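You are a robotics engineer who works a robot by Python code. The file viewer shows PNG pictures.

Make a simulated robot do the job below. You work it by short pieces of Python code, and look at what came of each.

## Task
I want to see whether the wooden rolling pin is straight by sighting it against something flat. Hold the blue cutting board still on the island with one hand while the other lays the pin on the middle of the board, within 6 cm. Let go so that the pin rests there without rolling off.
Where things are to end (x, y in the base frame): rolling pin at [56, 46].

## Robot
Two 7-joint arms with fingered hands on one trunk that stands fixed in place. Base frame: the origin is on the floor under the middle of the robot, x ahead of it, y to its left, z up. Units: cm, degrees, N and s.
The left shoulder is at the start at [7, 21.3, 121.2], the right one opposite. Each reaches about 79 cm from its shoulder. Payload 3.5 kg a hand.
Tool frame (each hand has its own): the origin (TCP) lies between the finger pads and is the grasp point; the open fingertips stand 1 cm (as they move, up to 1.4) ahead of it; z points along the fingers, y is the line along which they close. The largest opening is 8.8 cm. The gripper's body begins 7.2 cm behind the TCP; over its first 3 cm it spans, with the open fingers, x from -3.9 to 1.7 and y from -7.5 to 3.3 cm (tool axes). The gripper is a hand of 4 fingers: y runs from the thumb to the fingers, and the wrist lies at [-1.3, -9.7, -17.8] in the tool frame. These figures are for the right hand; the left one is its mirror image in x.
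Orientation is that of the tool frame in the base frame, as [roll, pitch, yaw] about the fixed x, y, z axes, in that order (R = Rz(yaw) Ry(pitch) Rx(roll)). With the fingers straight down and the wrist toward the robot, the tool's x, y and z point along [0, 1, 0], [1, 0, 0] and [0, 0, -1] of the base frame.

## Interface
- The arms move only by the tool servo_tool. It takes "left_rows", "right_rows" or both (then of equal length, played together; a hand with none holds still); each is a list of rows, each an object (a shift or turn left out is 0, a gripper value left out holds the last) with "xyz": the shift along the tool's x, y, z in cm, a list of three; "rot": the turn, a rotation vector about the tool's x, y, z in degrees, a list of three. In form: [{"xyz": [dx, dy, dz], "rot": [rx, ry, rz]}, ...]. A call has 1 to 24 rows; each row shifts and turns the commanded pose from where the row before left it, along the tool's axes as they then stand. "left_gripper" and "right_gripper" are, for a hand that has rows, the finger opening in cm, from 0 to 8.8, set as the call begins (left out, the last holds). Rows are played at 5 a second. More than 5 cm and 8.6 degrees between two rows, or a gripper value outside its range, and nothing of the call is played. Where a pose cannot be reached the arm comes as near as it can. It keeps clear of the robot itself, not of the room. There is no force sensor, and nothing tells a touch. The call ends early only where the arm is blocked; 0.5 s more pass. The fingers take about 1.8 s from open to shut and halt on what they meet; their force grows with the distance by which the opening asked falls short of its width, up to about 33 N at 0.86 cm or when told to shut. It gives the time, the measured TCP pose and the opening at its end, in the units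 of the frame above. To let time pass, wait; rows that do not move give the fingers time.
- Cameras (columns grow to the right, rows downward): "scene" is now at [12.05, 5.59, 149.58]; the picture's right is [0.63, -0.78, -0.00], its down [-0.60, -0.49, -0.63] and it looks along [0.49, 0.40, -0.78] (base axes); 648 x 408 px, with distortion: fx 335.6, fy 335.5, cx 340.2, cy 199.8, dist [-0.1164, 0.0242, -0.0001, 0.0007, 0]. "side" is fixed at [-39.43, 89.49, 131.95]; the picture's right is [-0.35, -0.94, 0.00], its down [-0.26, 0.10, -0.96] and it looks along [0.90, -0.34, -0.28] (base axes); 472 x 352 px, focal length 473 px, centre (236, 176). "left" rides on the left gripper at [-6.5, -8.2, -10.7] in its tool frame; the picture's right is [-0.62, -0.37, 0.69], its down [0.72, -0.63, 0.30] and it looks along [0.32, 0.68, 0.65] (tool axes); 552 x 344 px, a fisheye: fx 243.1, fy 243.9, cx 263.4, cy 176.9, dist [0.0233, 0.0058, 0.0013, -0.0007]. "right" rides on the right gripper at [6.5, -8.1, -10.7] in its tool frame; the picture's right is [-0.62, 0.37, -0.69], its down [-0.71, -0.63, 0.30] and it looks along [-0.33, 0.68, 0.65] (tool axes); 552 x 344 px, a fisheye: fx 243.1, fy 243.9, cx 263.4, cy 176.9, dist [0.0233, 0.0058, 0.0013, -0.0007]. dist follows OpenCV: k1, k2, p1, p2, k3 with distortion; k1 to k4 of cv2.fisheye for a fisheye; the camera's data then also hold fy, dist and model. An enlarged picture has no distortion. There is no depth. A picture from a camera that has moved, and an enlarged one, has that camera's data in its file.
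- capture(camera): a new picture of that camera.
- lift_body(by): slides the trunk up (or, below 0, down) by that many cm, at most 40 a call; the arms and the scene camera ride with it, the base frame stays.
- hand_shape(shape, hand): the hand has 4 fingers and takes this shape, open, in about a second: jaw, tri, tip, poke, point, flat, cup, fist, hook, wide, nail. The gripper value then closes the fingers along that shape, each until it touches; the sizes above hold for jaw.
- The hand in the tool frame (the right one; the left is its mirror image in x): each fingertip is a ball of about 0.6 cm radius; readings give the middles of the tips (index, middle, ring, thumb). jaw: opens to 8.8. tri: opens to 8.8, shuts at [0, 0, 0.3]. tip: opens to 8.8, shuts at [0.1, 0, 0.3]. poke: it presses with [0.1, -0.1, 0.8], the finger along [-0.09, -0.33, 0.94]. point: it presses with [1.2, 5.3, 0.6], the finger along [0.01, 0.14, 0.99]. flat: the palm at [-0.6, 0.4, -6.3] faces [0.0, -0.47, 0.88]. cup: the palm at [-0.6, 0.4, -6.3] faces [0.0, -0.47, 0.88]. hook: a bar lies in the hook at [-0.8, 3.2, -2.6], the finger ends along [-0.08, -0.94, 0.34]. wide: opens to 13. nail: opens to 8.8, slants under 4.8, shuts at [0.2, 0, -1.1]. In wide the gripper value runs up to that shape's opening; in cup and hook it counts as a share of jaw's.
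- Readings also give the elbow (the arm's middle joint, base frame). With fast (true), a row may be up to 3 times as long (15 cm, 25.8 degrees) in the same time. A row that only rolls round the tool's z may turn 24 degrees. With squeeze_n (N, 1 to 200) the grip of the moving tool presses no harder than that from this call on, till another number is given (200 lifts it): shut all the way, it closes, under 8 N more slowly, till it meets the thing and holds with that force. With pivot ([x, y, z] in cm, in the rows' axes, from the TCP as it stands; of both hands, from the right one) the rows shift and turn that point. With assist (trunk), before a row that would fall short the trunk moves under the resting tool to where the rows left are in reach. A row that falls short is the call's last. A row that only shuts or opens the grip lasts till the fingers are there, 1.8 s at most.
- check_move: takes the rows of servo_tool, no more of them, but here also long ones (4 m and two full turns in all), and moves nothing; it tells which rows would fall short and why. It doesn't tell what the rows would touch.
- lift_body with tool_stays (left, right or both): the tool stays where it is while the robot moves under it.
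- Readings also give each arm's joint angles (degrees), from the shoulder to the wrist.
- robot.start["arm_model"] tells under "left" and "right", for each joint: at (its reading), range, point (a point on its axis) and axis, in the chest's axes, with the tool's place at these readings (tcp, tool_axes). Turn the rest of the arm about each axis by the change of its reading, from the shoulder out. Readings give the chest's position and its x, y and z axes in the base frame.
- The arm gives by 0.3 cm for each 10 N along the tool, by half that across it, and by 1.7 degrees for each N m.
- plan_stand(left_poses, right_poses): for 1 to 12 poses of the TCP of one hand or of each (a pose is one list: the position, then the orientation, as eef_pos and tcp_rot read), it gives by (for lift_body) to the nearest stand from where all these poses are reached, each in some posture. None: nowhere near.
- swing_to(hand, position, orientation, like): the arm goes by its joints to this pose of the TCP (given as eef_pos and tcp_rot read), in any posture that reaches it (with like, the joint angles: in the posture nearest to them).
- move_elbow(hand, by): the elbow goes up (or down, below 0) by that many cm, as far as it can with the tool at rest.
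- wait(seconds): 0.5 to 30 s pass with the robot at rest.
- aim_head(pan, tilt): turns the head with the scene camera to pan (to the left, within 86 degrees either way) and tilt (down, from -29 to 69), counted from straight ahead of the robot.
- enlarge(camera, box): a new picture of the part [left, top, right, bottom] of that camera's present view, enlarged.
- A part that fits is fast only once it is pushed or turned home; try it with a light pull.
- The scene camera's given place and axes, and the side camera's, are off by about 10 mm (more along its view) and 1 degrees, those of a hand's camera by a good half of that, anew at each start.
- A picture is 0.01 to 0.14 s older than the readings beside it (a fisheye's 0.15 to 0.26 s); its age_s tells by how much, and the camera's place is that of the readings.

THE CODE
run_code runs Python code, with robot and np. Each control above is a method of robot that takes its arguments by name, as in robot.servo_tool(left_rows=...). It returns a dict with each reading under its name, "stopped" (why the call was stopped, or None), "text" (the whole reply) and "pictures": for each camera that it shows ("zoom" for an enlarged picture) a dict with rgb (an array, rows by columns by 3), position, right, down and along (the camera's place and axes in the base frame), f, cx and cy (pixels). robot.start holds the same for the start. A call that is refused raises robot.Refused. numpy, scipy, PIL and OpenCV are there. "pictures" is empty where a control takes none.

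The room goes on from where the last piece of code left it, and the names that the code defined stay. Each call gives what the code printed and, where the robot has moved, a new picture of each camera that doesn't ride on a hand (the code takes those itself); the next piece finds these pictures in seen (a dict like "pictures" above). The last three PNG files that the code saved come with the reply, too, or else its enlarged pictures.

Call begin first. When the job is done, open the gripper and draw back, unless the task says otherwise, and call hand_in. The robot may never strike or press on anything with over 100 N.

Request:
begin()

```text
The code runs in /workdir/runs/start0.
time: 0.0
left_eef_pos: [32.42, 45.56, 121.03]
left_tcp_rot: [-179.9, 0.0, 90.0]
left_gripper_width: 8.76
left_shape: jaw
left_fingertips: [[-0.5, 4.9, 0.2], [0.95, 5.02, 0.31], [2.23, 4.98, 0.05], [-0.03, -5.05, 0.11]]
left_joint angles: [163.2, -0.7, -83.6, 116.0, -67.5, -29.5, -29.3]
left_elbow: [15.63, 23.77, 149.46]
right_eef_pos: [58.26, 0.78, 122.01]
right_tcp_rot: [-180.0, 0.0, 90.0]
right_gripper_width: 8.76
right_shape: jaw
right_fingertips: [[0.5, 4.8, 0.15], [-0.86, 5.0, 0.29], [-2.22, 4.97, -0.01], [-0.02, -5.03, 0.12]]
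right_joint angles: [142.7, -6.0, 50.1, 68.5, 55.4, -28.8, -12.0]
right_elbow: [26.18, -15.99, 143.05]
trunk travel left (down, up): [-77.5, 6.5]
chest position: [0.28, 0.25, 121.26]
chest axes: [[1.0, -0.0004, -0.0025], [0.0004, 1.0, -0.0014], [0.0025, 0.0014, 1.0]]
head pan, tilt: [39.0, 50.9]
at 0 s; pictures: scene, side
```

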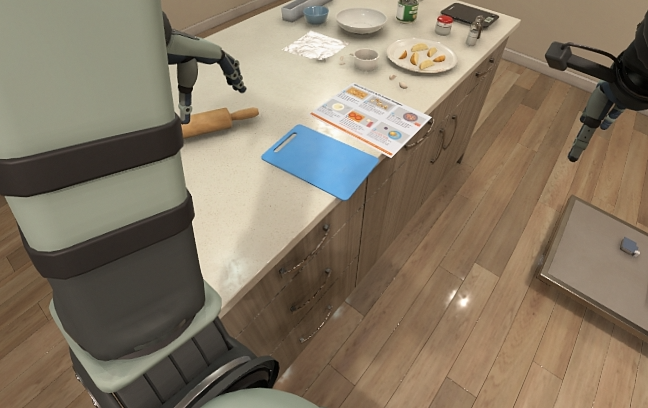

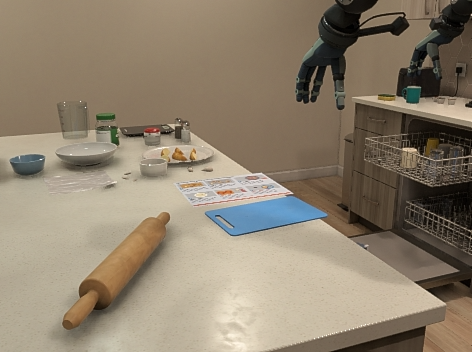

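```python
import cv2, json
from PIL import Image
st=robot.start
print(st.keys())
for k,v in st['pictures'].items():
    print(k,{a:b for a,b in v.items() if a!='rgb'})
print(st['arm_model'])
def save(p,name,s=1):
    im=Image.fromarray(np.asarray(p['rgb']).astype(np.uint8))
    if s!=1: im=im.resize((int(im.width*s),int(im.height*s)),Image.LANCZOS)
    im.save(name)
r=robot.capture(camera='left'); print(r['text']); L0=r['pictures']['left']; save(L0,'l.png',2)
print({a:b for a,b in L0.items() if a!='rgb'})
r=robot.capture(camera='right'); R0=r['pictures']['right']; save(R0,'r.png',2)
save(st['pictures']['scene'],'s.png',2)
```

```text
dict_keys(['stopped', 'text', 'time', 'left_eef_pos', 'left_tcp_rot', 'left_gripper_width', 'left_shape', 'left_fingertips', 'left_joint angles', 'left_elbow', 'right_eef_pos', 'right_tcp_rot', 'right_gripper_width', 'right_shape', 'right_fingertips', 'right_joint angles', 'right_elbow', 'trunk travel left (down, up)', 'chest position', 'chest axes', 'head pan, tilt', 'pictures', 'arm_model'])
scene {'position': array([ 12.05,   5.59, 149.58]), 'right': array([ 6.283e-01, -7.779e-01, -5.000e-04]), 'down': array([-0.605 , -0.4883, -0.6289]), 'along': array([ 0.489 ,  0.3955, -0.7775]), 'f': 335.6, 'cx': 340.2, 'cy': 199.8, 'fy': 335.5, 'dist': array([-1.164e-01,  2.420e-02, -1.000e-04,  7.000e-04,  0.000e+00]), 'model': 'radial', 'age_s': 0.025}
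right {'position': array([ 50.17,   7.3 , 132.82]), 'right': array([ 0.3687, -0.6189,  0.6935]), 'down': array([-0.6299, -0.715 , -0.3032]), 'along': array([ 0.6836, -0.3251, -0.6535]), 'f': 243.1, 'cx': 263.4, 'cy': 176.9, 'fy': 243.9, 'dist': array([ 0.0233,  0.0058,  0.0013, -0.0007]), 'model': 'fisheye', 'age_s': 0.177}
left {'position': array([ 24.32,  38.96, 131.79]), 'right': array([-0.3689, -0.6213, -0.6913]), 'down': array([-0.6296,  0.7142, -0.3059]), 'along': array([ 0.6838,  0.3223, -0.6546]), 'f': 243.1, 'cx': 263.4, 'cy': 176.9, 'fy': 243.9, 'dist': array([ 0.0233,  0.0058,  0.0013, -0.0007]), 'model': 'fisheye', 'age_s': 0.228}
side {'position': array([-39.43,  89.49, 131.95]), 'right': array([-0.353 , -0.9356,  0.    ]), 'down': array([-0.263 ,  0.0992, -0.9597]), 'along': array([ 0.8979, -0.3388, -0.2811]), 'f': 473.0, 'cx': 236.0, 'cy': 176.0, 'age_s': 0.049}
{'left': {'at': [163.18, -0.68, -83.57, 116.0, -67.47, -29.52, -29.27], 'range': [[-66.0, 170.0], [-23.0, 147.0], [-147.0, 147.0], [2.0, 144.0], [-84.0, 84.0], [-115.0, 115.0], [-172.0, 172.0]], 'point': [[6.69, 14.37, 0.05], [6.69, 21.12, 0.06], [9.24, 21.01, 8.54], [15.48, 23.61, 28.27], [15.78, 44.75, 21.04], [22.07, 46.5, 17.92], [25.39, 46.51, 13.54]], 'axis': [[0.0, -1.0, -0.0014], [-0.9579, -0.0004, 0.287], [-0.287, 0.0132, -0.9579], [-0.9515, 0.1116, 0.2866], [0.3064, 0.4238, 0.8523], [0.3889, -0.873, 0.2943], [-0.6051, -0.0012, 0.7962]], 'slides': [False, False, False, False, False, False, False], 'tcp': [31.83, 45.27, 0.17], 'tool_axes': [[0.0004, 1.0, 0.0018], [1.0, -0.0004, 0.0041], [0.0041, 0.0018, -1.0]]}, 'right': {'at': [142.65, -5.98, 50.14, 68.51, 55.44, -28.84, -12.0], 'range': [[-66.0, 170.0], [-23.0, 147.0], [-147.0, 147.0], [2.0, 144.0], [-84.0, 84.0], [-115.0, 115.0], [-172.0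, 172.0]], 'point': [[6.7, -14.71, 0.01], [6.7, -21.45, 0.0], [12.02, -20.54, 7.02], [25.78, -16.2, 22.08], [41.32, -0.14, 21.84], [47.86, -0.86, 18.86], [51.19, -0.86, 14.48]], 'axis': [[0.0, -1.0, -0.0014], [0.7965, 0.0008, -0.6047], [0.6014, 0.1031, 0.7923], [-0.6518, 0.6368, 0.4119], [-0.3903, 0.184, -0.9021], [-0.1658, -0.9779, -0.1278], [0.6051, 0.0014, -0.7961]], 'slides': [False, False, False, False, False, False, False], 'tcp': [57.63, 0.43, 1.12], 'tool_axes': [[0.0002, 1.0, 0.0019], [1.0, -0.0002, 0.0042], [0.0042, 0.0019, -1.0]]}}
taken
{'position': array([ 24.32,  38.96, 131.79]), 'right': array([-0.3689, -0.6213, -0.6913]), 'down': array([-0.6296,  0.7142, -0.3059]), 'along': array([ 0.6838,  0.3223, -0.6546]), 'f': 243.1, 'cx': 263.4, 'cy': 176.9, 'fy': 243.9, 'dist': array([ 0.0233,  0.0058,  0.0013, -0.0007]), 'model': 'fisheye', 'age_s': 0.228}
at 0 s; pictures: l.png, r.png, s.png
```

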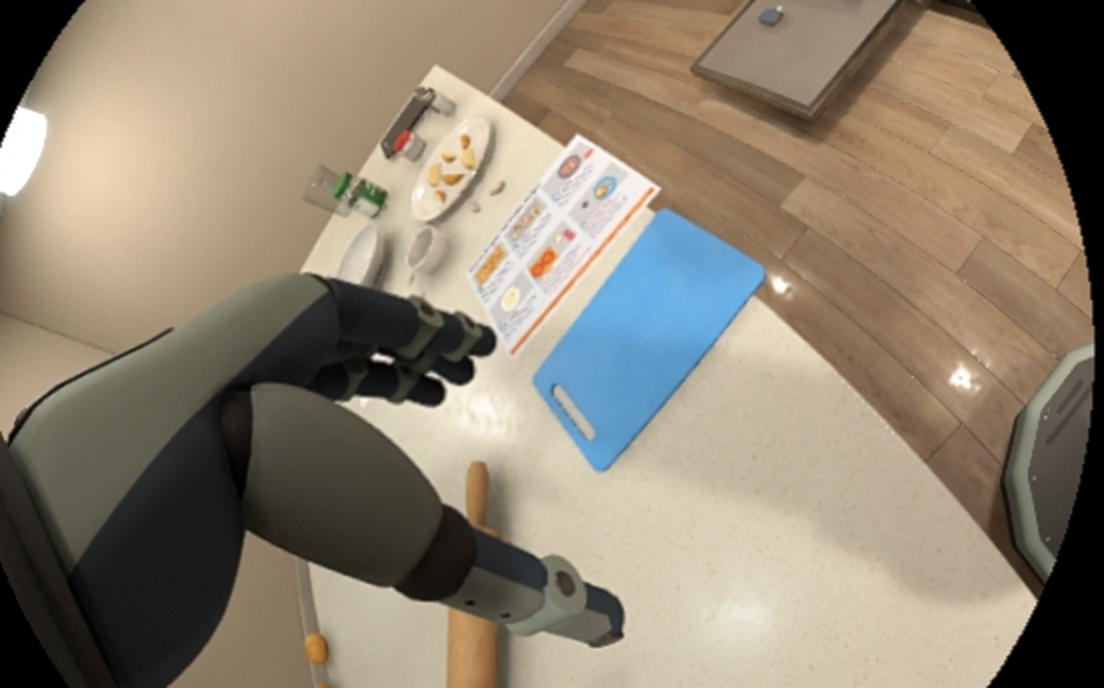

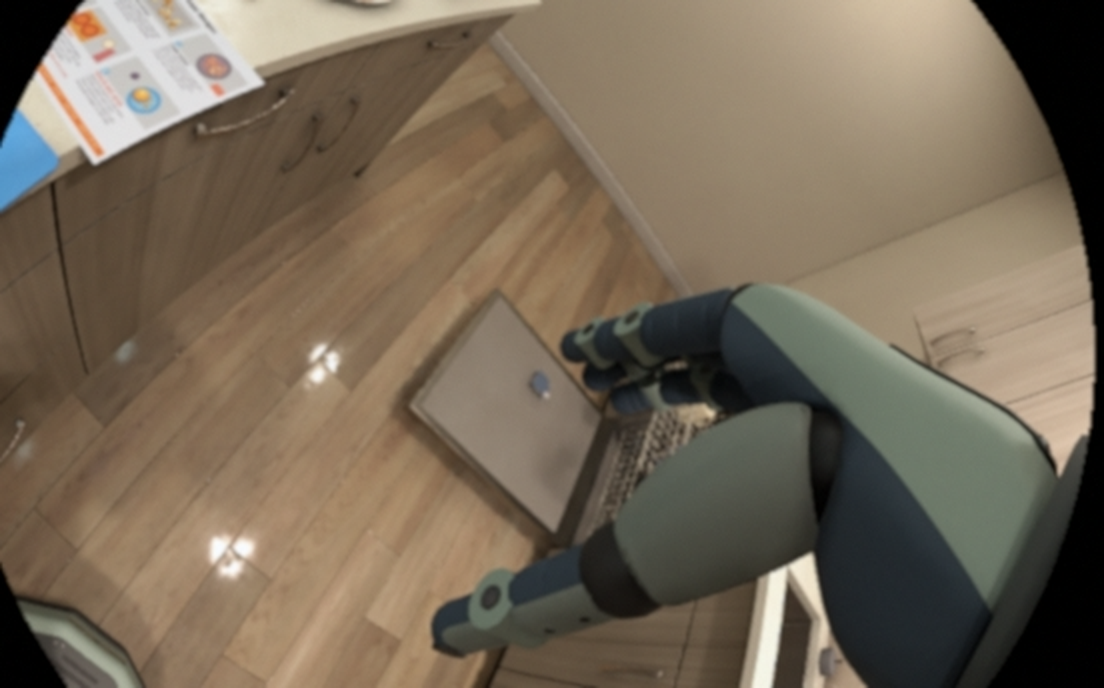

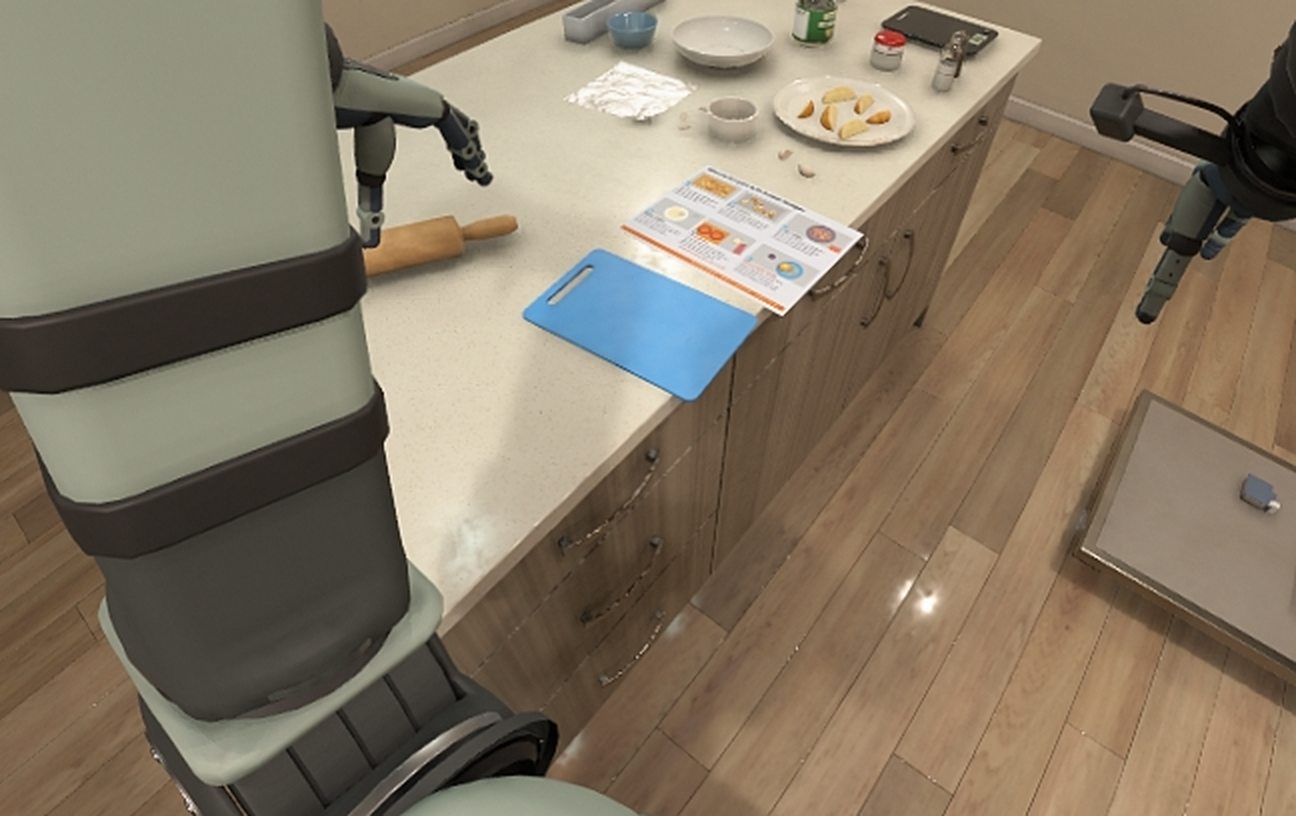

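```python
from scipy.spatial.transform import Rotation as Rot
from scipy.optimize import least_squares
def ray(p,u,v):
    fx=p['f']; fy=p.get('fy',fx)
    K=np.array([[fx,0,p['cx']],[0,fy,p['cy']],[0,0,1.]])
    pt=np.array([[[u,v]]],float)
    m=p.get('model')
    if m=='fisheye': x,y=cv2.fisheye.undistortPoints(pt,K,np.array(p['dist'],float))[0,0]
    elif m=='radial': x,y=cv2.undistortPointsIter(pt,K,np.array(p['dist'],float),None,None,(3,100,1e-9))[0,0]
    else: x,y=(u-p['cx'])/fx,(v-p['cy'])/fy
    d=x*np.array(p['right'])+y*np.array(p['down'])+np.array(p['along'])
    return np.array(p['position'],float),d/np.linalg.norm(d)
def proj(p,X):
    X=np.atleast_2d(np.array(X,float))-p['position']
    c=np.stack([X@p['right'],X@p['down'],X@p['along']],1)
    fx=p['f']; fy=p.get('fy',fx)
    K=np.array([[fx,0,p['cx']],[0,fy,p['cy']],[0,0,1.]])
    m=p.get('model')
    if m=='fisheye': o=cv2.fisheye.projectPoints(c[:,None,:],np.zeros(3),np.zeros(3),K,np.array(p['dist'],float))[0]
    else: o=cv2.projectPoints(c,np.zeros(3),np.zeros(3),K,np.array(p['dist'],float) if m=='radial' else None)[0]
    return o.reshape(-1,2)
def onz(p,u,v,z):
    o,d=ray(p,u,v); return o+d*(z-o[2])/d[2]
def tri(*obs):
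    A=np.zeros((3,3));b=np.zeros(3);rs=[]
    for p,u,v in obs:
        o,d=ray(p,u,v);M=np.eye(3)-np.outer(d,d);A+=M;b+=M@o;rs.append((o,M))
    X=np.linalg.solve(A,b)
    return X.round(2),[round(float(np.linalg.norm(M@(X-o))),2) for o,M in rs]
def zoom(cam,box,name):
    z=robot.enlarge(camera=cam,box=box)['pictures']['zoom']; save(z,name); print(name,z['rgb'].shape,{a:b for a,b in z.items() if a!='rgb'}); return z
Z1=zoom('scene',[170,80,400,215],'z1.png')
Z2=zoom('side',[40,170,340,345],'z2.png')
Z3=zoom('left',[210,80,410,260],'z3.png')
```

```text
z1.png (411, 648, 3) {'position': array([ 12.05,   5.59, 149.58]), 'right': array([ 6.283e-01, -7.779e-01, -5.000e-04]), 'down': array([-0.605 , -0.4883, -0.6289]), 'along': array([ 0.489 ,  0.3955, -0.7775]), 'f': 908.9, 'cx': 483.0, 'cy': 354.0, 'age_s': 0.025}
z2.png (352, 472, 3) {'position': array([-39.43,  89.49, 131.95]), 'right': array([-0.353 , -0.9356,  0.    ]), 'down': array([-0.263 ,  0.0992, -0.9597]), 'along': array([ 0.8979, -0.3388, -0.2811]), 'f': 744.2, 'cx': 308.4, 'cy': 75.1, 'age_s': 0.049}
z3.png (552, 552, 3) {'position': array([ 24.32,  38.96, 131.79]), 'right': array([-0.3689, -0.6213, -0.6913]), 'down': array([-0.6296,  0.7142, -0.3059]), 'along': array([ 0.6838,  0.3223, -0.6546]), 'f': 577.3, 'cx': 135.2, 'cy': 297.3, 'age_s': 0.228}
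at 0 s; pictures: z1.png, z2.png, z3.png
```

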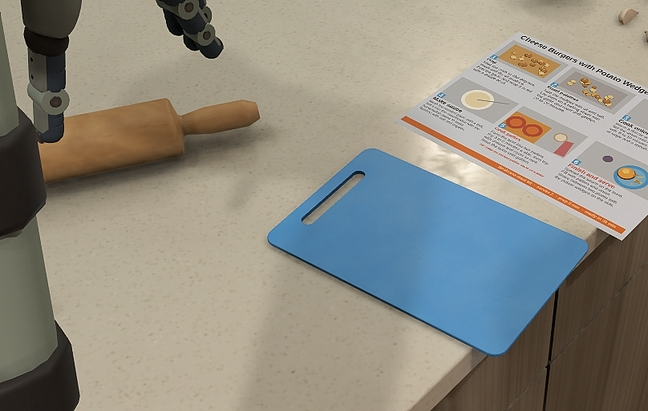

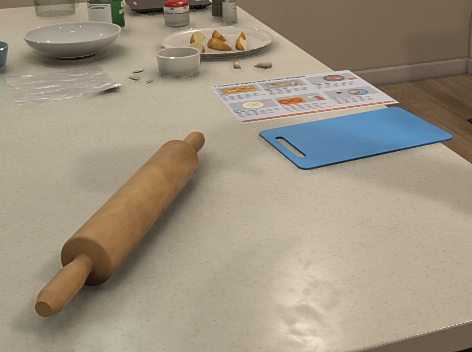

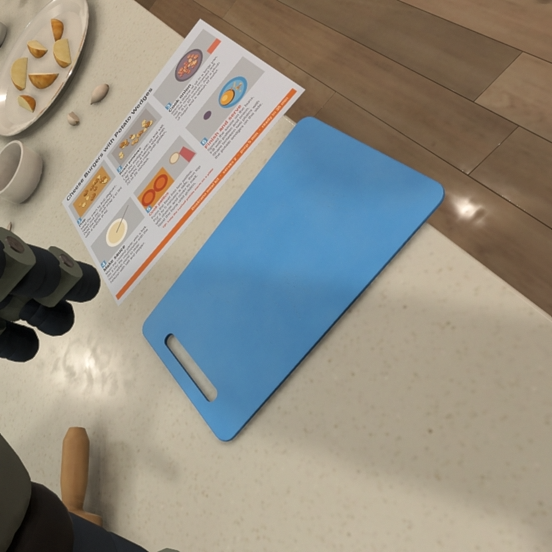

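```python
pts={'A':[(263,240),(300,169),(226,446)],'B':[(369,145),(256,132),(139,329)],'C':[(592,241),(398,106),(305,113)],'D':[(498,359),(456,136),(449,188)],
'sheet1':[(401,118),(241,122),(118,304)],'sheet2':[(621,240),(399,102),(305,90)],'pinend':[(257,111),(198,137),(77,430)]}
for k,v in pts.items():
    o=[(Z,*q) for Z,q in zip((Z1,Z2,Z3),v)]
    print(k,tri(*o),tri(o[0],o[1]),tri(o[0],o[2]),tri(o[1],o[2]))
for z in (88,90,92):
    print(z)
    for k,v in pts.items():
        print(k,[onz(Z,*q,z).round(1)[:2] for Z,q in zip((Z1,Z2,Z3),v)])
```

```text
A (array([45.99, 58.33, 92.34]), [0.17, 0.12, 0.22]) (array([45.89, 58.45, 92.4 ]), [0.05, 0.05]) (array([45.45, 57.65, 93.23]), [0.09, 0.09]) (array([46.21, 58.27, 92.21]), [0.12, 0.12])
B (array([61.6 , 59.85, 92.52]), [0.27, 0.23, 0.29]) (array([61.37, 59.96, 92.53]), [0.17, 0.17]) (array([60.56, 59.01, 93.81]), [0.08, 0.08]) (array([62.03, 59.76, 92.23]), [0.13, 0.13])
C (array([63.84, 34.74, 92.9 ]), [0.24, 0.2, 0.32]) (array([63.78, 34.92, 92.85]), [0.13, 0.13]) (array([63.08, 34.54, 93.81]), [0.02, 0.02]) (array([64.54, 34.39, 92.42]), [0.02, 0.02])
D (array([48.31, 33.15, 92.82]), [0.2, 0.15, 0.25]) (array([48.22, 33.3 , 92.78]), [0.09, 0.09]) (array([47.99, 33.01, 93.29]), [0.16, 0.16]) (array([48.68, 32.96, 92.6 ]), [0.1, 0.1])
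sheet1 (array([66.91, 60.67, 92.28]), [0.14, 0.1, 0.07]) (array([66.88, 60.71, 92.3 ]), [0.12, 0.12]) (array([66.54, 60.39, 92.72]), [0.06, 0.06]) (array([67.01, 60.63, 92.17]), [0.03, 0.03])
sheet2 (array([66.2 , 33.15, 92.51]), [0.21, 0.2, 0.34]) (array([66.14, 33.35, 92.44]), [0.08, 0.08]) (array([65.42, 32.94, 93.27]), [0.11, 0.11]) (array([66.96, 32.84, 92.12]), [0.13, 0.13])
pinend (array([56.4 , 69.8 , 94.96]), [0.22, 0.26, 0.25]) (array([56.19, 69.83, 94.96]), [0.19, 0.19]) (array([55.49, 68.71, 96.21]), [0.09, 0.09]) (array([56.66, 69.76, 94.77]), [0.2, 0.2])
88
A [array([48.4, 62.5]), array([55.5, 55. ]), array([48.4, 60.2])]
B [array([65.5, 64.5]), array([72.5, 56.6]), array([66.2, 62.1])]
C [array([68.4, 37.5]), array([76.2, 28.2]), array([69. , 33.9])]
D [array([51.2, 35.6]), array([59.1, 26.4]), array([51.5, 32.2])]
sheet1 [array([71.1, 65. ]), array([78.1, 57.6]), array([71.5, 62.9])]
sheet2 [array([70.2, 35.4]), array([78.2, 27. ]), array([71.2, 32.1])]
pinend [array([62. , 78.3]), array([73.6, 66.1]), array([62.8, 75.7])]
90
A [array([47.3, 60.6]), array([51.2, 56.6]), array([47.3, 59.2])]
B [array([63.8, 62.6]), array([67.4, 58.1]), array([64.3, 61.1])]
C [array([66.5, 36.5]), array([70.9, 31. ]), array([67. , 34.1])]
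D [array([49.9, 34.6]), array([54.6, 29.3]), array([50.2, 32.5])]
sheet1 [array([69.2, 63.1]), array([72.7, 59.1]), array([69.4, 61.8])]
sheet2 [array([68.4, 34.5]), array([72.9, 29.8]), array([69.1, 32.4])]
pinend [array([60.4, 76. ]), array([68.5, 67.2]), array([61.1, 74. ])]
92
A [array([46.1, 58.8]), array([46.9, 58.1]), array([46.2, 58.3])]
B [array([62. , 60.7]), array([62.3, 59.6]), array([62.4, 60. ])]
C [array([64.7, 35.5]), array([65.7, 33.8]), array([64.9, 34.3])]
D [array([48.6, 33.6]), array([50.1, 32.1]), array([49. , 32.8])]
sheet1 [array([67.3, 61.1]), array([67.4, 60.5]), array([67.2, 60.7])]
sheet2 [array([66.5, 33.5]), array([67.5, 32.7]), array([66.9, 32.7])]
pinend [array([58.8, 73.6]), array([63.3, 68.3]), array([59.3, 72.3])]
at 0 s; pictures: none, as the robot has not moved
```

```python
for z in (94.8,95.0,95.2):
    a=onz(Z2,43,309,z); b=onz(Z2,199,137,z); print(z,a.round(1),b.round(1),((a+b)/2).round(1),np.linalg.norm(a-b).round(1),np.degrees(np.arctan2(*(b-a)[1::-1])).round(1))
print('edge',[onz(Z3,*q,92).round(1) for q in [(427,222),(297,122),(551,324)]],[onz(Z1,*q,92).round(1) for q in [(468,351),(410,409),(598,229)]])
S0=st['pictures']['side']
print('corner',onz(S0,446,304,92).round(1),onz(S0,280,348,92).round(1),onz(S0,350,240,92).round(1))
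Z4=zoom('side',[50,200,200,340],'z4.png')
```

```text
94.8 [20.6 91.1 94.8] [56.1 69.6 94.8] [38.3 80.4 94.8] 41.5 -31.2
95.0 [20.2 91.1 95. ] [55.6 69.7 95. ] [37.9 80.4 95. ] 41.3 -31.2
95.2 [19.9 91.1 95.2] [55.1 69.8 95.2] [37.5 80.5 95.2] 41.1 -31.2
edge [array([48.2, 35.5, 92. ]), array([65. , 35.3, 92. ]), array([37.6, 35.8, 92. ])] [array([47.7, 36. , 92. ]), array([40.4, 35.8, 92. ]), array([66.3, 35.9, 92. ])]
corner [10.1 35.8 92. ] [ 9.4 64.8 92. ] [36.1 35.9 92. ]
z4.png (352, 472, 3) {'position': array([-39.43,  89.49, 131.95]), 'right': array([-0.353 , -0.9356,  0.    ]), 'down': array([-0.263 ,  0.0992, -0.9597]), 'along': array([ 0.8979, -0.3388, -0.2811]), 'f': 1189.4, 'cx': 515.1, 'cy': -60.3, 'age_s': 0.049}
at 0 s; pictures: z4.png
```

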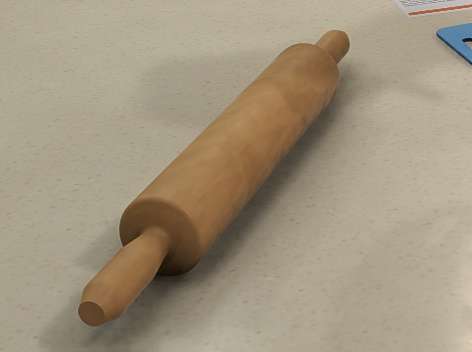

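```python
AM=st['arm_model']
def fk(hand,q,chest=np.array([0.28,0.25,121.26]),CA=np.array(st['chest axes']).T):
    m=AM[hand]; R=np.eye(3); t=np.zeros(3); P=[]
    for i in range(7):
        p=np.array(m['point'][i]); a=np.array(m['axis'][i]); a=a/np.linalg.norm(a)
        P.append(R@p+t)
        Ri=Rot.from_rotvec(a*np.radians(q[i]-m['at'][i])).as_matrix()
        t=t+R@(p-Ri@p); R=R@Ri
    tcp=R@np.array(m['tcp'])+t; T=R@np.array(m['tool_axes']).T
    return CA@tcp+chest, CA@T, np.array(P)@CA.T+chest
def rpy(R): return Rot.from_matrix(R).as_euler('xyz',degrees=True)
def Rof(e): return Rot.from_euler('xyz',e,degrees=True).as_matrix()
def Rht(head,tilt,roll=0):
    # tool y heading 'head', fingers tilted outward by tilt
    u=np.array([np.cos(np.radians(head)),np.sin(np.radians(head)),0]); ez=np.array([0,0,1.])
    t=np.radians(tilt); z=np.sin(t)*u-np.cos(t)*ez; y=np.cos(t)*u+np.sin(t)*ez
    R=np.stack([np.cross(y,z),y,z],1)
    return Rot.from_rotvec(u*np.radians(roll)).as_matrix()@R
print(fk('left',st['left_joint angles'])[0],fk('right',st['right_joint angles'])[0])
for t in (0,10,20):
    print('pick',t,robot.plan_stand(left_poses=[[38.3,80.4,94.7,*rpy(Rht(59,t))],[38.3,80.4,106,*rpy(Rht(59,t))]])['text'])
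for h in (0,30,59,80):
  for t in (0,10):
    print('place',h,t,robot.plan_stand(left_poses=[[55.5,46.5,95.3,*rpy(Rht(h,t))]])['text'])
for h in (55,70,85):
  for t in (20,35,50):
    R=Rht(h,t); tip=np.array([51,37.5,93.2]); p=tip-R@np.array([1.2,5.3,0.6])
    print('hold',h,t,p.round(1),robot.plan_stand(right_poses=[[*p,*rpy(R)]])['text'])
```

```text
[ 32.12874919  45.51200866 121.31358299] [ 57.93756845   0.65495668 122.28236097]
pick 0 by: None
pick 10 by: 0.0
pick 20 by: -10.0
place 0 0 by: 0.0
place 0 10 by: 0.0
place 30 0 by: 0.0
place 30 10 by: 0.0
place 59 0 by: 0.0
place 59 10 by: 0.0
place 80 0 by: -10.0
place 80 10 by: -10.0
hold 55 20 [49.  32.6 92. ] by: -10.0
hold 55 35 [49.3 33.  90.7] by: -10.0
hold 55 50 [49.8 33.6 89.5] by: -40.0
hold 70 20 [50.4 32.2 92. ] by: -10.0
hold 70 35 [50.5 32.7 90.7] by: -20.0
hold 70 50 [50.8 33.5 89.5] by: -30.0
hold 85 20 [51.7 32.2 92. ] by: None
hold 85 35 [51.8 32.7 90.7] by: None
hold 85 50 [51.9 33.5 89.5] by: None
at 0 s; pictures: scene, side
```

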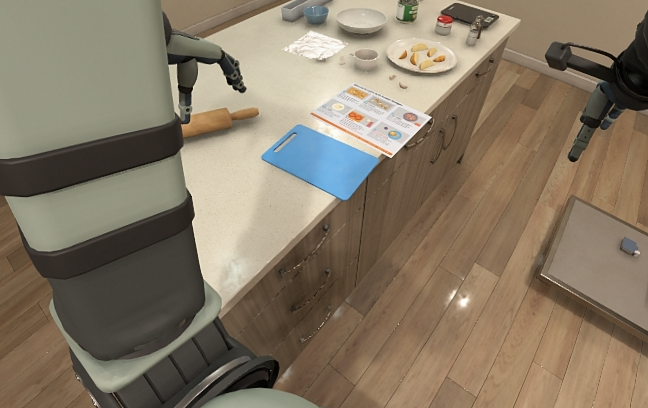

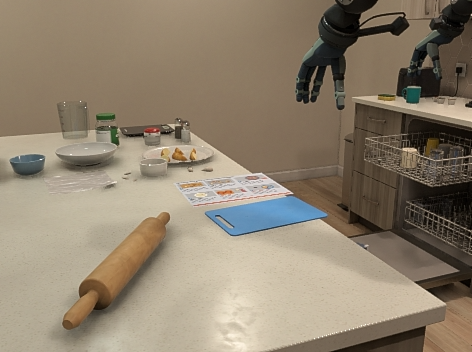

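```python
r=robot.hand_shape(shape='flat',hand='right'); print(r['text']); cur=r
save(robot.capture(camera='right')['pictures']['right'],'r.png',2)
```

```text
time: 0.9
left_eef_pos: [32.37, 45.58, 121.04]
left_tcp_rot: [-179.9, 0.0, 90.0]
left_gripper_width: 8.76
left_shape: jaw
left_fingertips: [[-0.5, 4.9, 0.2], [0.95, 5.02, 0.31], [2.23, 4.98, 0.05], [-0.03, -5.05, 0.11]]
left_joint angles: [163.2, -0.7, -83.6, 115.9, -67.5, -29.6, -29.2]
left_elbow: [16.01, 23.72, 149.44]
right_eef_pos: [58.24, 0.82, 122.04]
right_tcp_rot: [-179.9, 0.1, 90.0]
right_gripper_width: 0.0
right_shape: flat
right_fingertips: [[0.93, 7.84, -1.72], [-0.86, 8.58, -1.25], [-2.7, 7.83, -1.72], [4.22, 4.25, -3.7]]
right_joint angles: [142.7, -6.1, 50.1, 68.3, 55.5, -29.0, -12.1]
right_elbow: [26.26, -15.91, 143.25]
trunk travel left (down, up): [-77.5, 6.5]
chest position: [0.27, 0.25, 121.26]
chest axes: [[1.0, 0.0001, -0.0025], [-0.0001, 1.0, -0.0014], [0.0025, 0.0014, 1.0]]
head pan, tilt: [39.0, 50.9]
at 1 s; pictures: scene, side, r.png
```

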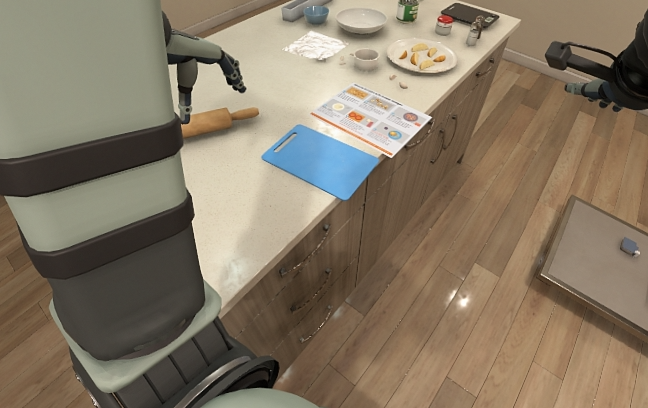

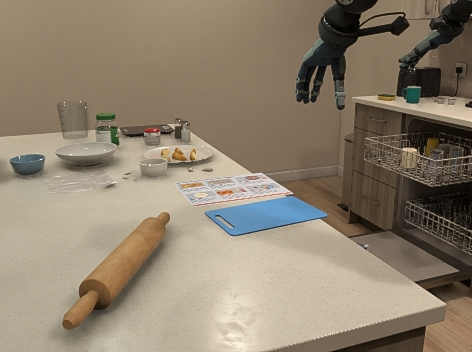

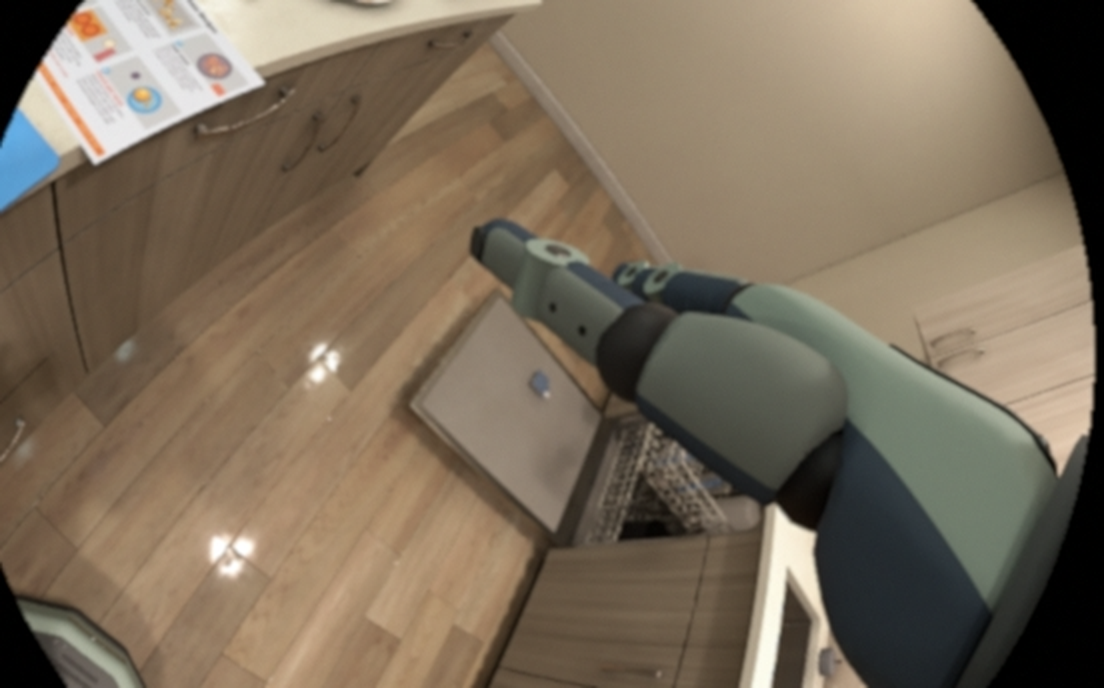

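```python
def ik(hand,p,R,dz,q0,n=6,seed=0):
    rg=np.array(AM[hand]['range']); ch=np.array([0.28,0.25,121.26+dz]); rs=np.random.RandomState(seed); best=None
    mid=rg.mean(1); half=(rg[:,1]-rg[:,0])/2
    def f(q):
        t,T,P=fk(hand,q,ch)
        return np.r_[(t-p),20*Rot.from_matrix(T@R.T).as_rotvec(),0.05*((q-mid)/half)**3]
    for i in range(n):
        q=np.clip(np.array(q0)+(rs.randn(7)*25 if i else 0),rg[:,0]+1,rg[:,1]-1)
        s=least_squares(f,q,bounds=(rg[:,0],rg[:,1]),max_nfev=80)
        if best is None or s.cost<best.cost: best=s
    return best.x.round(0),round(float(np.linalg.norm(best.fun[:6])),2),fk(hand,best.x,ch)[2][3].round(0)
TIPM=np.array([-0.86,8.58,-1.25])
for dz in (-8,-14,-20):
    for h in (50,60,70):
        for t in (12,20):
            R=Rht(h,t); p=np.array([52.5,38.5,93.2])-R@TIPM
            print(dz,h,t,*ik('right',p,R,dz,cur['right_joint angles'],3))
    print('pick',*ik('left',np.array([38.3,80.4,94.7]),Rht(59,10),dz,cur['left_joint angles'],3))
    print('place',*ik('left',np.array([56,46.5,95.3]),Rht(40,10),dz,cur['left_joint angles'],3))
```

```text
-8 50 12 [ 75. -23. 101.  58.  40.  36. -88.] 1.32 [ 32.  -7. 107.]
-8 50 20 [ 75. -23.  92.  59.  29.  35. -87.] 0.0 [ 32.  -7. 107.]
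-8 60 12 [ 81. -23.  96.  52.  41.  19. -90.] 0.49 [ 33.  -7. 110.]
-8 60 20 [ 80. -20.  87.  58.  27.  19. -87.] 0.0 [ 33.  -9. 109.]
-8 70 12 [ 87. -23.  86.  46.  36.  -0. -91.] 0.45 [ 33.  -7. 112.]
-8 70 20 [ 84. -19.  81.  52.  24.   2. -89.] 0.0 [ 34.  -9. 110.]
pick [114.  45. -69.  52. -36.  -1.  37.] 0.0 [ 25.  44. 120.]
place [139.  15. -17.  99.  12.   8.  14.] 0.0 [ 28.  30. 133.]
-14 50 12 [ 89. -23.  97.  60.  47.  27. -71.] 1.58 [ 33.  -7. 107.]
-14 50 20 [ 81. -23. 100.  61.  39.  36. -83.] 0.05 [ 33.  -7. 104.]
-14 60 12 [ 94. -23.  92.  54.  44.  11. -77.] 0.56 [ 33.  -7. 109.]
-14 60 20 [ 91. -20.  87.  61.  33.  16. -76.] 0.0 [ 34.  -9. 108.]
-14 70 12 [ 98. -23.  83.  49.  37.  -7. -80.] 0.35 [ 33.  -7. 110.]
-14 70 20 [ 93. -18.  82.  56.  27.  -0. -81.] 0.0 [ 34.  -9. 108.]
pick [123.  43. -76.  51. -40.  -7.  37.] 0.0 [ 24.  44. 117.]
place [145.   9. -24.  99.   6.  -0.  16.] 0.0 [ 26.  27. 129.]
-20 50 12 [104. -23.  93.  60.  49.  16. -59.] 1.85 [ 32.  -7. 108.]
-20 50 20 [ 96. -23.  97.  62.  45.  27. -67.] 0.39 [ 33.  -7. 104.]
-20 60 12 [106. -23.  87.  55.  44.   1. -66.] 0.77 [ 32.  -7. 108.]
-20 60 20 [102. -20.  86.  61.  36.   9. -66.] 0.0 [ 33.  -8. 107.]
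-20 70 12 [109. -23.  79.  50.  35. -15. -69.] 0.49 [ 32.  -7. 109.]
-20 70 20 [103. -19.  81.  57.  29.  -5. -73.] 0.0 [ 33.  -9. 107.]
pick [131.  43. -79.  45. -42. -16.  37.] 0.0 [ 22.  44. 114.]
place [149.   3. -30.  96.  -0.  -9.  17.] 0.0 [ 24.  24. 125.]
at 1 s; pictures: none, as the robot has not moved
```

```python
def pose(hand,r=None):
    r=r or cur
    return np.array(r[hand+'_eef_pos'],float),Rof(r[hand+'_tcp_rot'])
def mkrows(p0,R0,way,step=3.0,rstep=6.0):
    rows=[]
    for p1,R1 in way:
        p1=np.array(p1,float); rv=Rot.from_matrix(R0.T@R1).as_rotvec()
        n=max(1,int(np.ceil(max(np.linalg.norm(p1-p0)/step,np.degrees(np.linalg.norm(rv))/rstep)-1e-6)))
        for i in range(n):
            Ri=R0@Rot.from_rotvec(rv*i/n).as_matrix()
            rows.append({'xyz':(Ri.T@(p1-p0)/n).tolist(),'rot':np.degrees(rv/n).tolist()})
        p0,R0=p1,R1
    return rows
def show(r,hands=('left','right')):
    print('t',r['time'],'stopped',r['stopped'],'chest',r['chest position'])
    for h in hands: print(h,r[h+'_eef_pos'],r[h+'_tcp_rot'],'w',r[h+'_gripper_width'],'q',r[h+'_joint angles'],'el',r[h+'_elbow'],'\n   tips',r[h+'_fingertips'])
def chk(hand,way,**k):
    rows=mkrows(*pose(hand),way,**k); print(len(rows),robot.check_move(**{hand+'_rows':rows})['text']); return rows
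def play(hand,rows,**k):
    global cur
    cur=robot.servo_tool(**{hand+'_rows':rows},**k); show(cur,(hand,)); 
    extra=[l for l in cur['text'].split('\n') if not l.startswith(('time','left_','right_','trunk travel','chest','head'))]
    if extra: print(extra)
    return cur
def cap(c,name=None,s=2):
    p=robot.capture(camera=c)['pictures'][c]
    if name: save(p,name,s)
    return p
cur=robot.lift_body(by=-10); show(cur)
rows=chk('left',[([38.3,78,110],Rht(59,10))],step=2.5,rstep=5)
```

```text
t 2.7 stopped None chest [0.29, 0.18, 111.53]
left [32.33, 45.5, 111.15] [-179.9, 0.0, 90.0] w 8.76 q [163.1, -0.6, -83.6, 116.2, -67.4, -29.4, -29.5] el [15.85, 23.81, 139.79] 
   tips [[-0.5, 4.9, 0.2], [0.95, 5.02, 0.31], [2.23, 4.98, 0.05], [-0.03, -5.05, 0.11]]
right [58.14, 0.87, 112.07] [-180.0, 0.1, 90.0] w 0.0 q [142.6, -5.9, 50.1, 68.8, 55.4, -28.6, -11.8] el [26.24, -15.91, 133.46] 
   tips [[0.93, 7.84, -1.72], [-0.91, 8.64, -1.29], [-2.66, 8.31, -2.06], [3.53, 4.77, -4.0]]
14 every row is in reach
left fingertips at the last pose, as now bent (base frame): [[41.2, 81.9, 110.7], [40.1, 82.7, 110.6], [38.9, 83.4, 110.9], [35.8, 73.7, 109.0]]
at 3 s; pictures: scene, side
```

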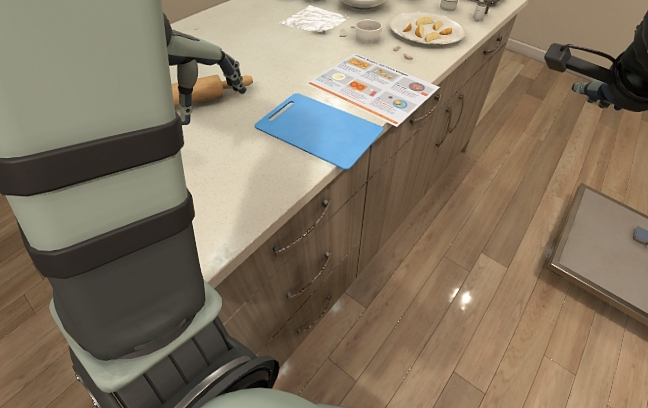

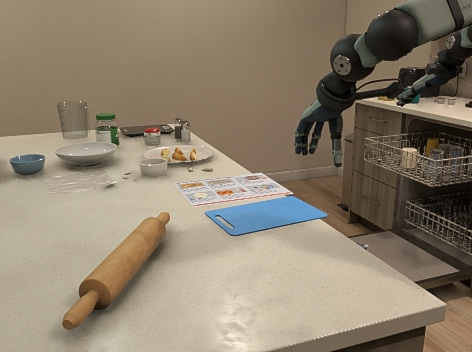

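```python
play('left',rows)
L1=cap('left','l.png'); S1=cap('scene','s.png')
```

```text
t 6.6 stopped None chest [0.35, 0.37, 111.11]
left [38.36, 78.06, 109.96] [169.9, 0.2, 148.8] w 8.76 q [145.5, 35.7, -73.0, 56.2, -30.5, -24.8, 21.9] el [20.3, 40.77, 129.36] 
   tips [[-0.5, 4.9, 0.2], [0.95, 5.02, 0.31], [2.23, 4.98, 0.05], [-0.03, -5.05, 0.11]]
["left joints allow a turn about the tool's z of: [40.0, -60.0]"]
at 7 s; pictures: scene, side, l.png, s.png
```

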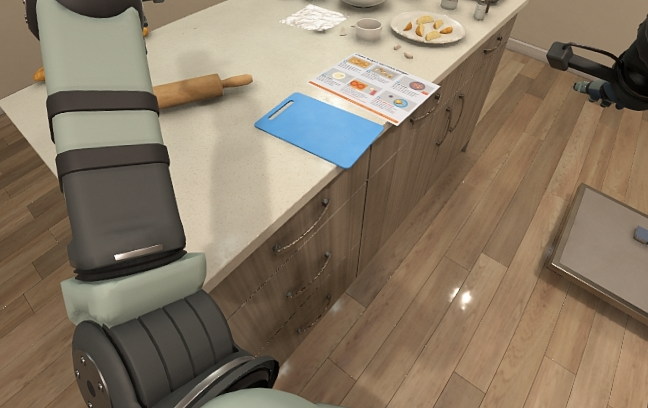

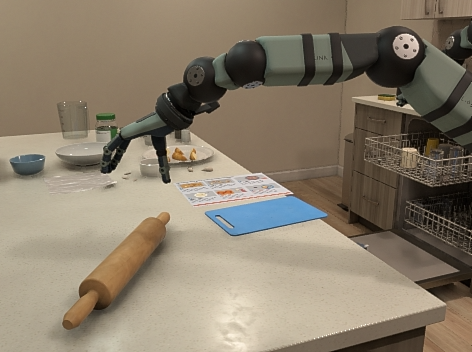

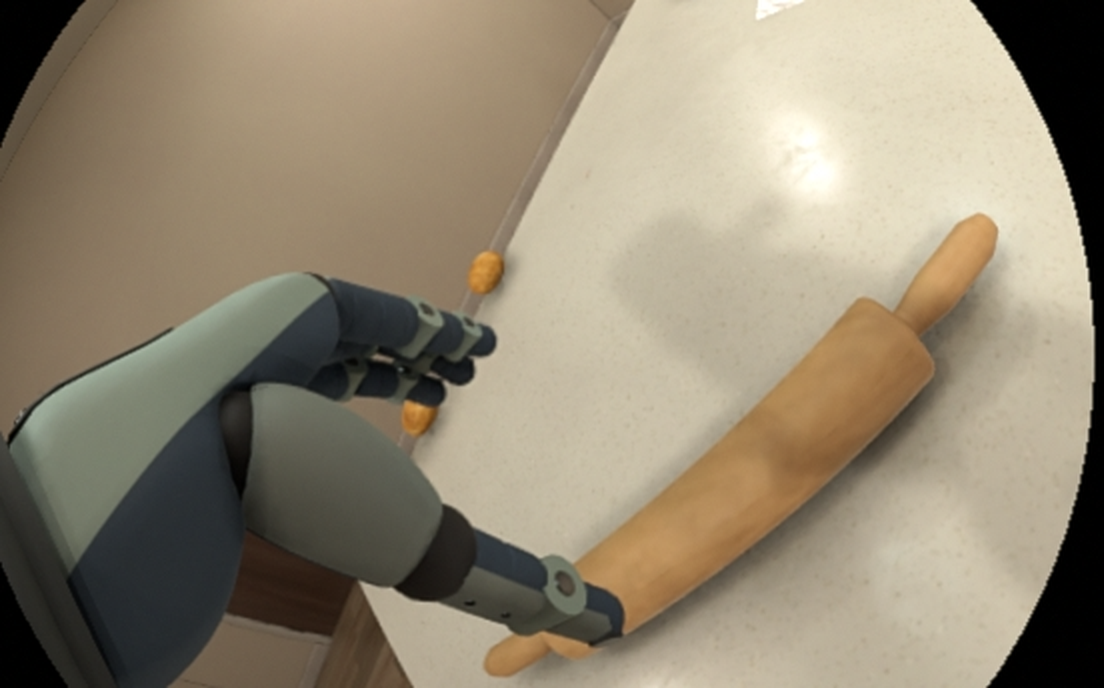

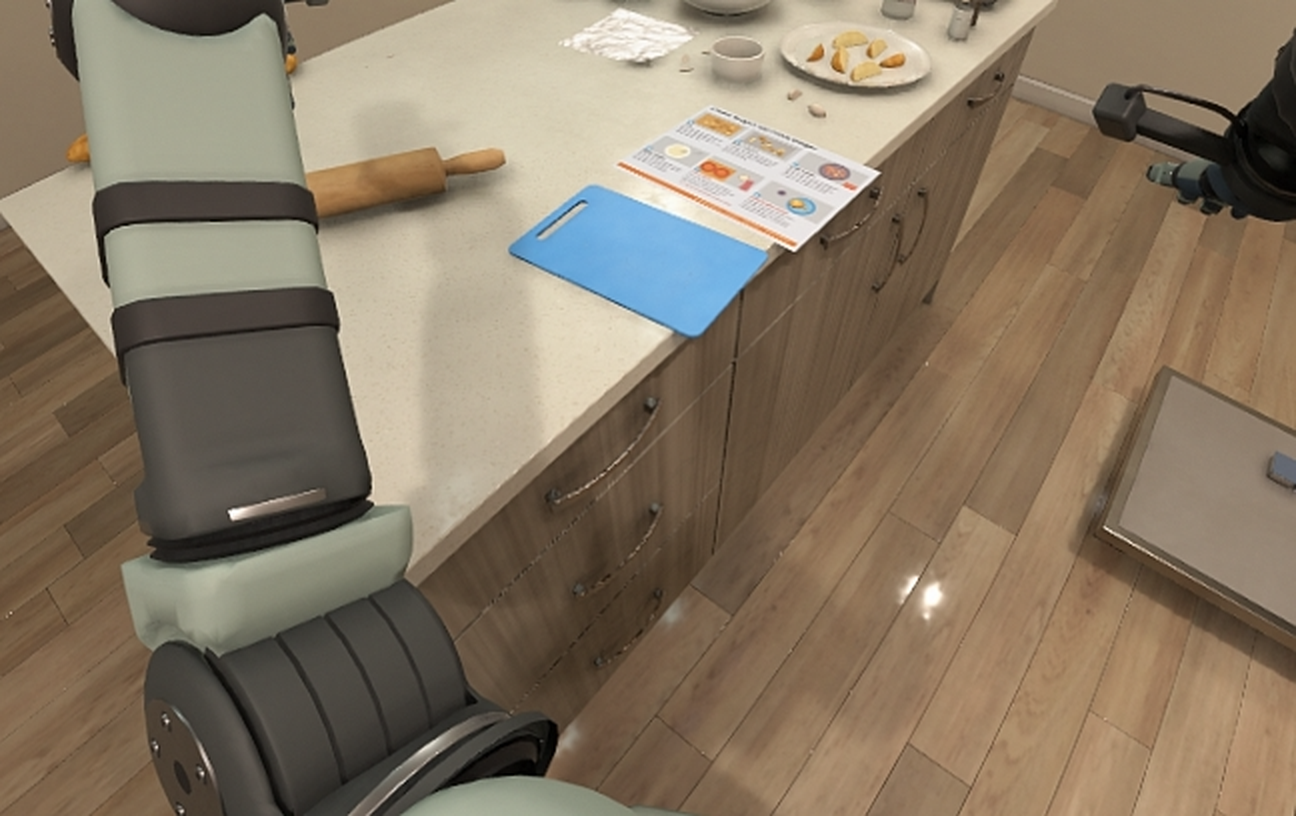

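```python
h2=lambda u,v:((u-0.5)/2,(v-0.5)/2)
print(tri((L1,*h2(987,222)),(Z2,199,137),(Z3,77,430)), tri((L1,*h2(987,222)),(S1,*h2(503,157))),tri((L1,*h2(987,222)),(Z3,77,430)))
print(tri((L1,*h2(492,666)),(Z4,91,313)))
# body silhouette
def sil(p,pairs):
    for a,b in pairs:
        o,d1=ray(p,*a);o,d2=ray(p,*b); d=(d1+d2);d/=np.linalg.norm(d)
        X=o+d*(94.9-o[2])/d[2]; print(X.round(2),'r',(np.linalg.norm(X-o)*np.sin(np.arccos(d1@d2)/2)).round(2))
sil(L1,[(h2(856,300),h2(934,372)),(h2(720,441),h2(781,523)),(h2(600,543),h2(650,618))])
for z in (94.5,95,95.5): 
    a=onz(L1,*h2(492,666),z); b=onz(L1,*h2(987,222),z); print(z,a.round(1),b.round(1),((a+b)/2).round(1),np.linalg.norm(a-b).round(1),np.degrees(np.arctan2(*(b-a)[1::-1])).round(1))
# check camera calibration on fingertips
p,R=pose('left'); tips=np.array(cur['left_fingertips'])@R.T+p
print(proj(L1,tips)*2+0.5, proj(seen['side'],tips))
Z5=zoom('side',[60,80,220,200],'z5.png'); print(proj(Z5,tips))
```

```text
(array([56.89, 69.39, 94.86]), [0.61, 0.36, 0.47]) (array([55.88, 68.81, 96.11]), [0.42, 0.42]) (array([55.88, 68.77, 96.34]), [0.29, 0.29])
(array([20.76, 91.31, 94.88]), [0.21, 0.21])
[50.15 73.36 94.9 ] r 2.81
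[40.73 79.04 94.9 ] r 2.83
[32.43 84.26 94.9 ] r 2.82
94.5 [20.5 92.  94.5] [57.6 69.  94.5] [39.  80.5 94.5] 43.7 -31.8
95 [20.8 91.5 95. ] [57.2 68.9 95. ] [39.  80.2 95. ] 42.8 -31.8
95.5 [21.2 90.9 95.5] [56.9 68.9 95.5] [39.  79.9 95.5] 42.0 -31.8
[[502.92810474 341.73477296]
 [481.60891089 367.66673757]
 [458.21786964 389.16443101]
 [618.69861486 589.34078838]] [[110.78573905 167.16624734]
 [106.3425091  169.88099017]
 [103.29857069 170.52620983]
 [165.11397079 180.23356766]]
z5.png (352, 472, 3) {'position': array([-39.43,  89.49, 131.95]), 'right': array([-0.353 , -0.9356,  0.    ]), 'down': array([-0.263 ,  0.0992, -0.9597]), 'along': array([ 0.8979, -0.3388, -0.2811]), 'f': 1387.6, 'cx': 517.6, 'cy': 281.6, 'age_s': 0.034}
[[150.26953806 255.68516872]
 [137.23481106 263.64917963]
 [128.305067   265.54200582]
 [309.64766567 294.01965852]]
at 7 s; pictures: z5.png
```

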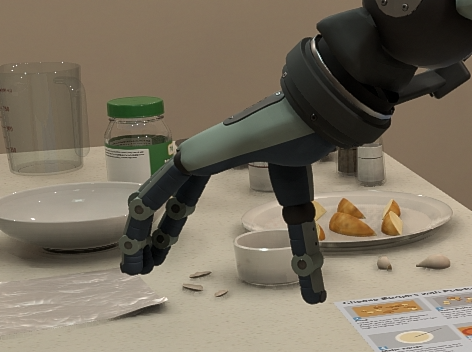

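```python
RG=Rht(58.5,10)
rows=chk('left',[([39.0,80.1,100.5],RG)],step=1.5)
play('left',rows)
L2=cap('left','l.png'); Z5=zoom('side',[40,160,240,310],'z5.png')
```

```text
7 every row is in reach
left fingertips at the last pose, as now bent (base frame): [[41.9, 83.9, 101.2], [40.8, 84.7, 101.2], [39.5, 85.4, 101.4], [36.4, 75.8, 99.6]]
t 8.6 stopped None chest [0.37, 0.4, 111.11]
left [38.92, 80.11, 100.53] [169.9, 0.2, 148.8] w 8.76 q [135.4, 42.8, -65.9, 55.8, -26.8, -15.1, 20.7] el [21.56, 43.01, 124.41] 
   tips [[-0.5, 4.9, 0.2], [0.95, 5.02, 0.31], [2.23, 4.98, 0.05], [-0.03, -5.05, 0.11]]
["left joints allow a turn about the tool's z of: [30.0, -60.0]"]
z5.png (352, 472, 3) {'position': array([-39.43,  89.49, 131.95]), 'right': array([-0.353 , -0.9356,  0.    ]), 'down': array([-0.263 ,  0.0992, -0.9597]), 'along': array([ 0.8979, -0.3388, -0.2811]), 'f': 1110.1, 'cx': 461.3, 'cy': 37.5, 'age_s': 0.019}
at 9 s; pictures: scene, side, l.png, z5.png
```

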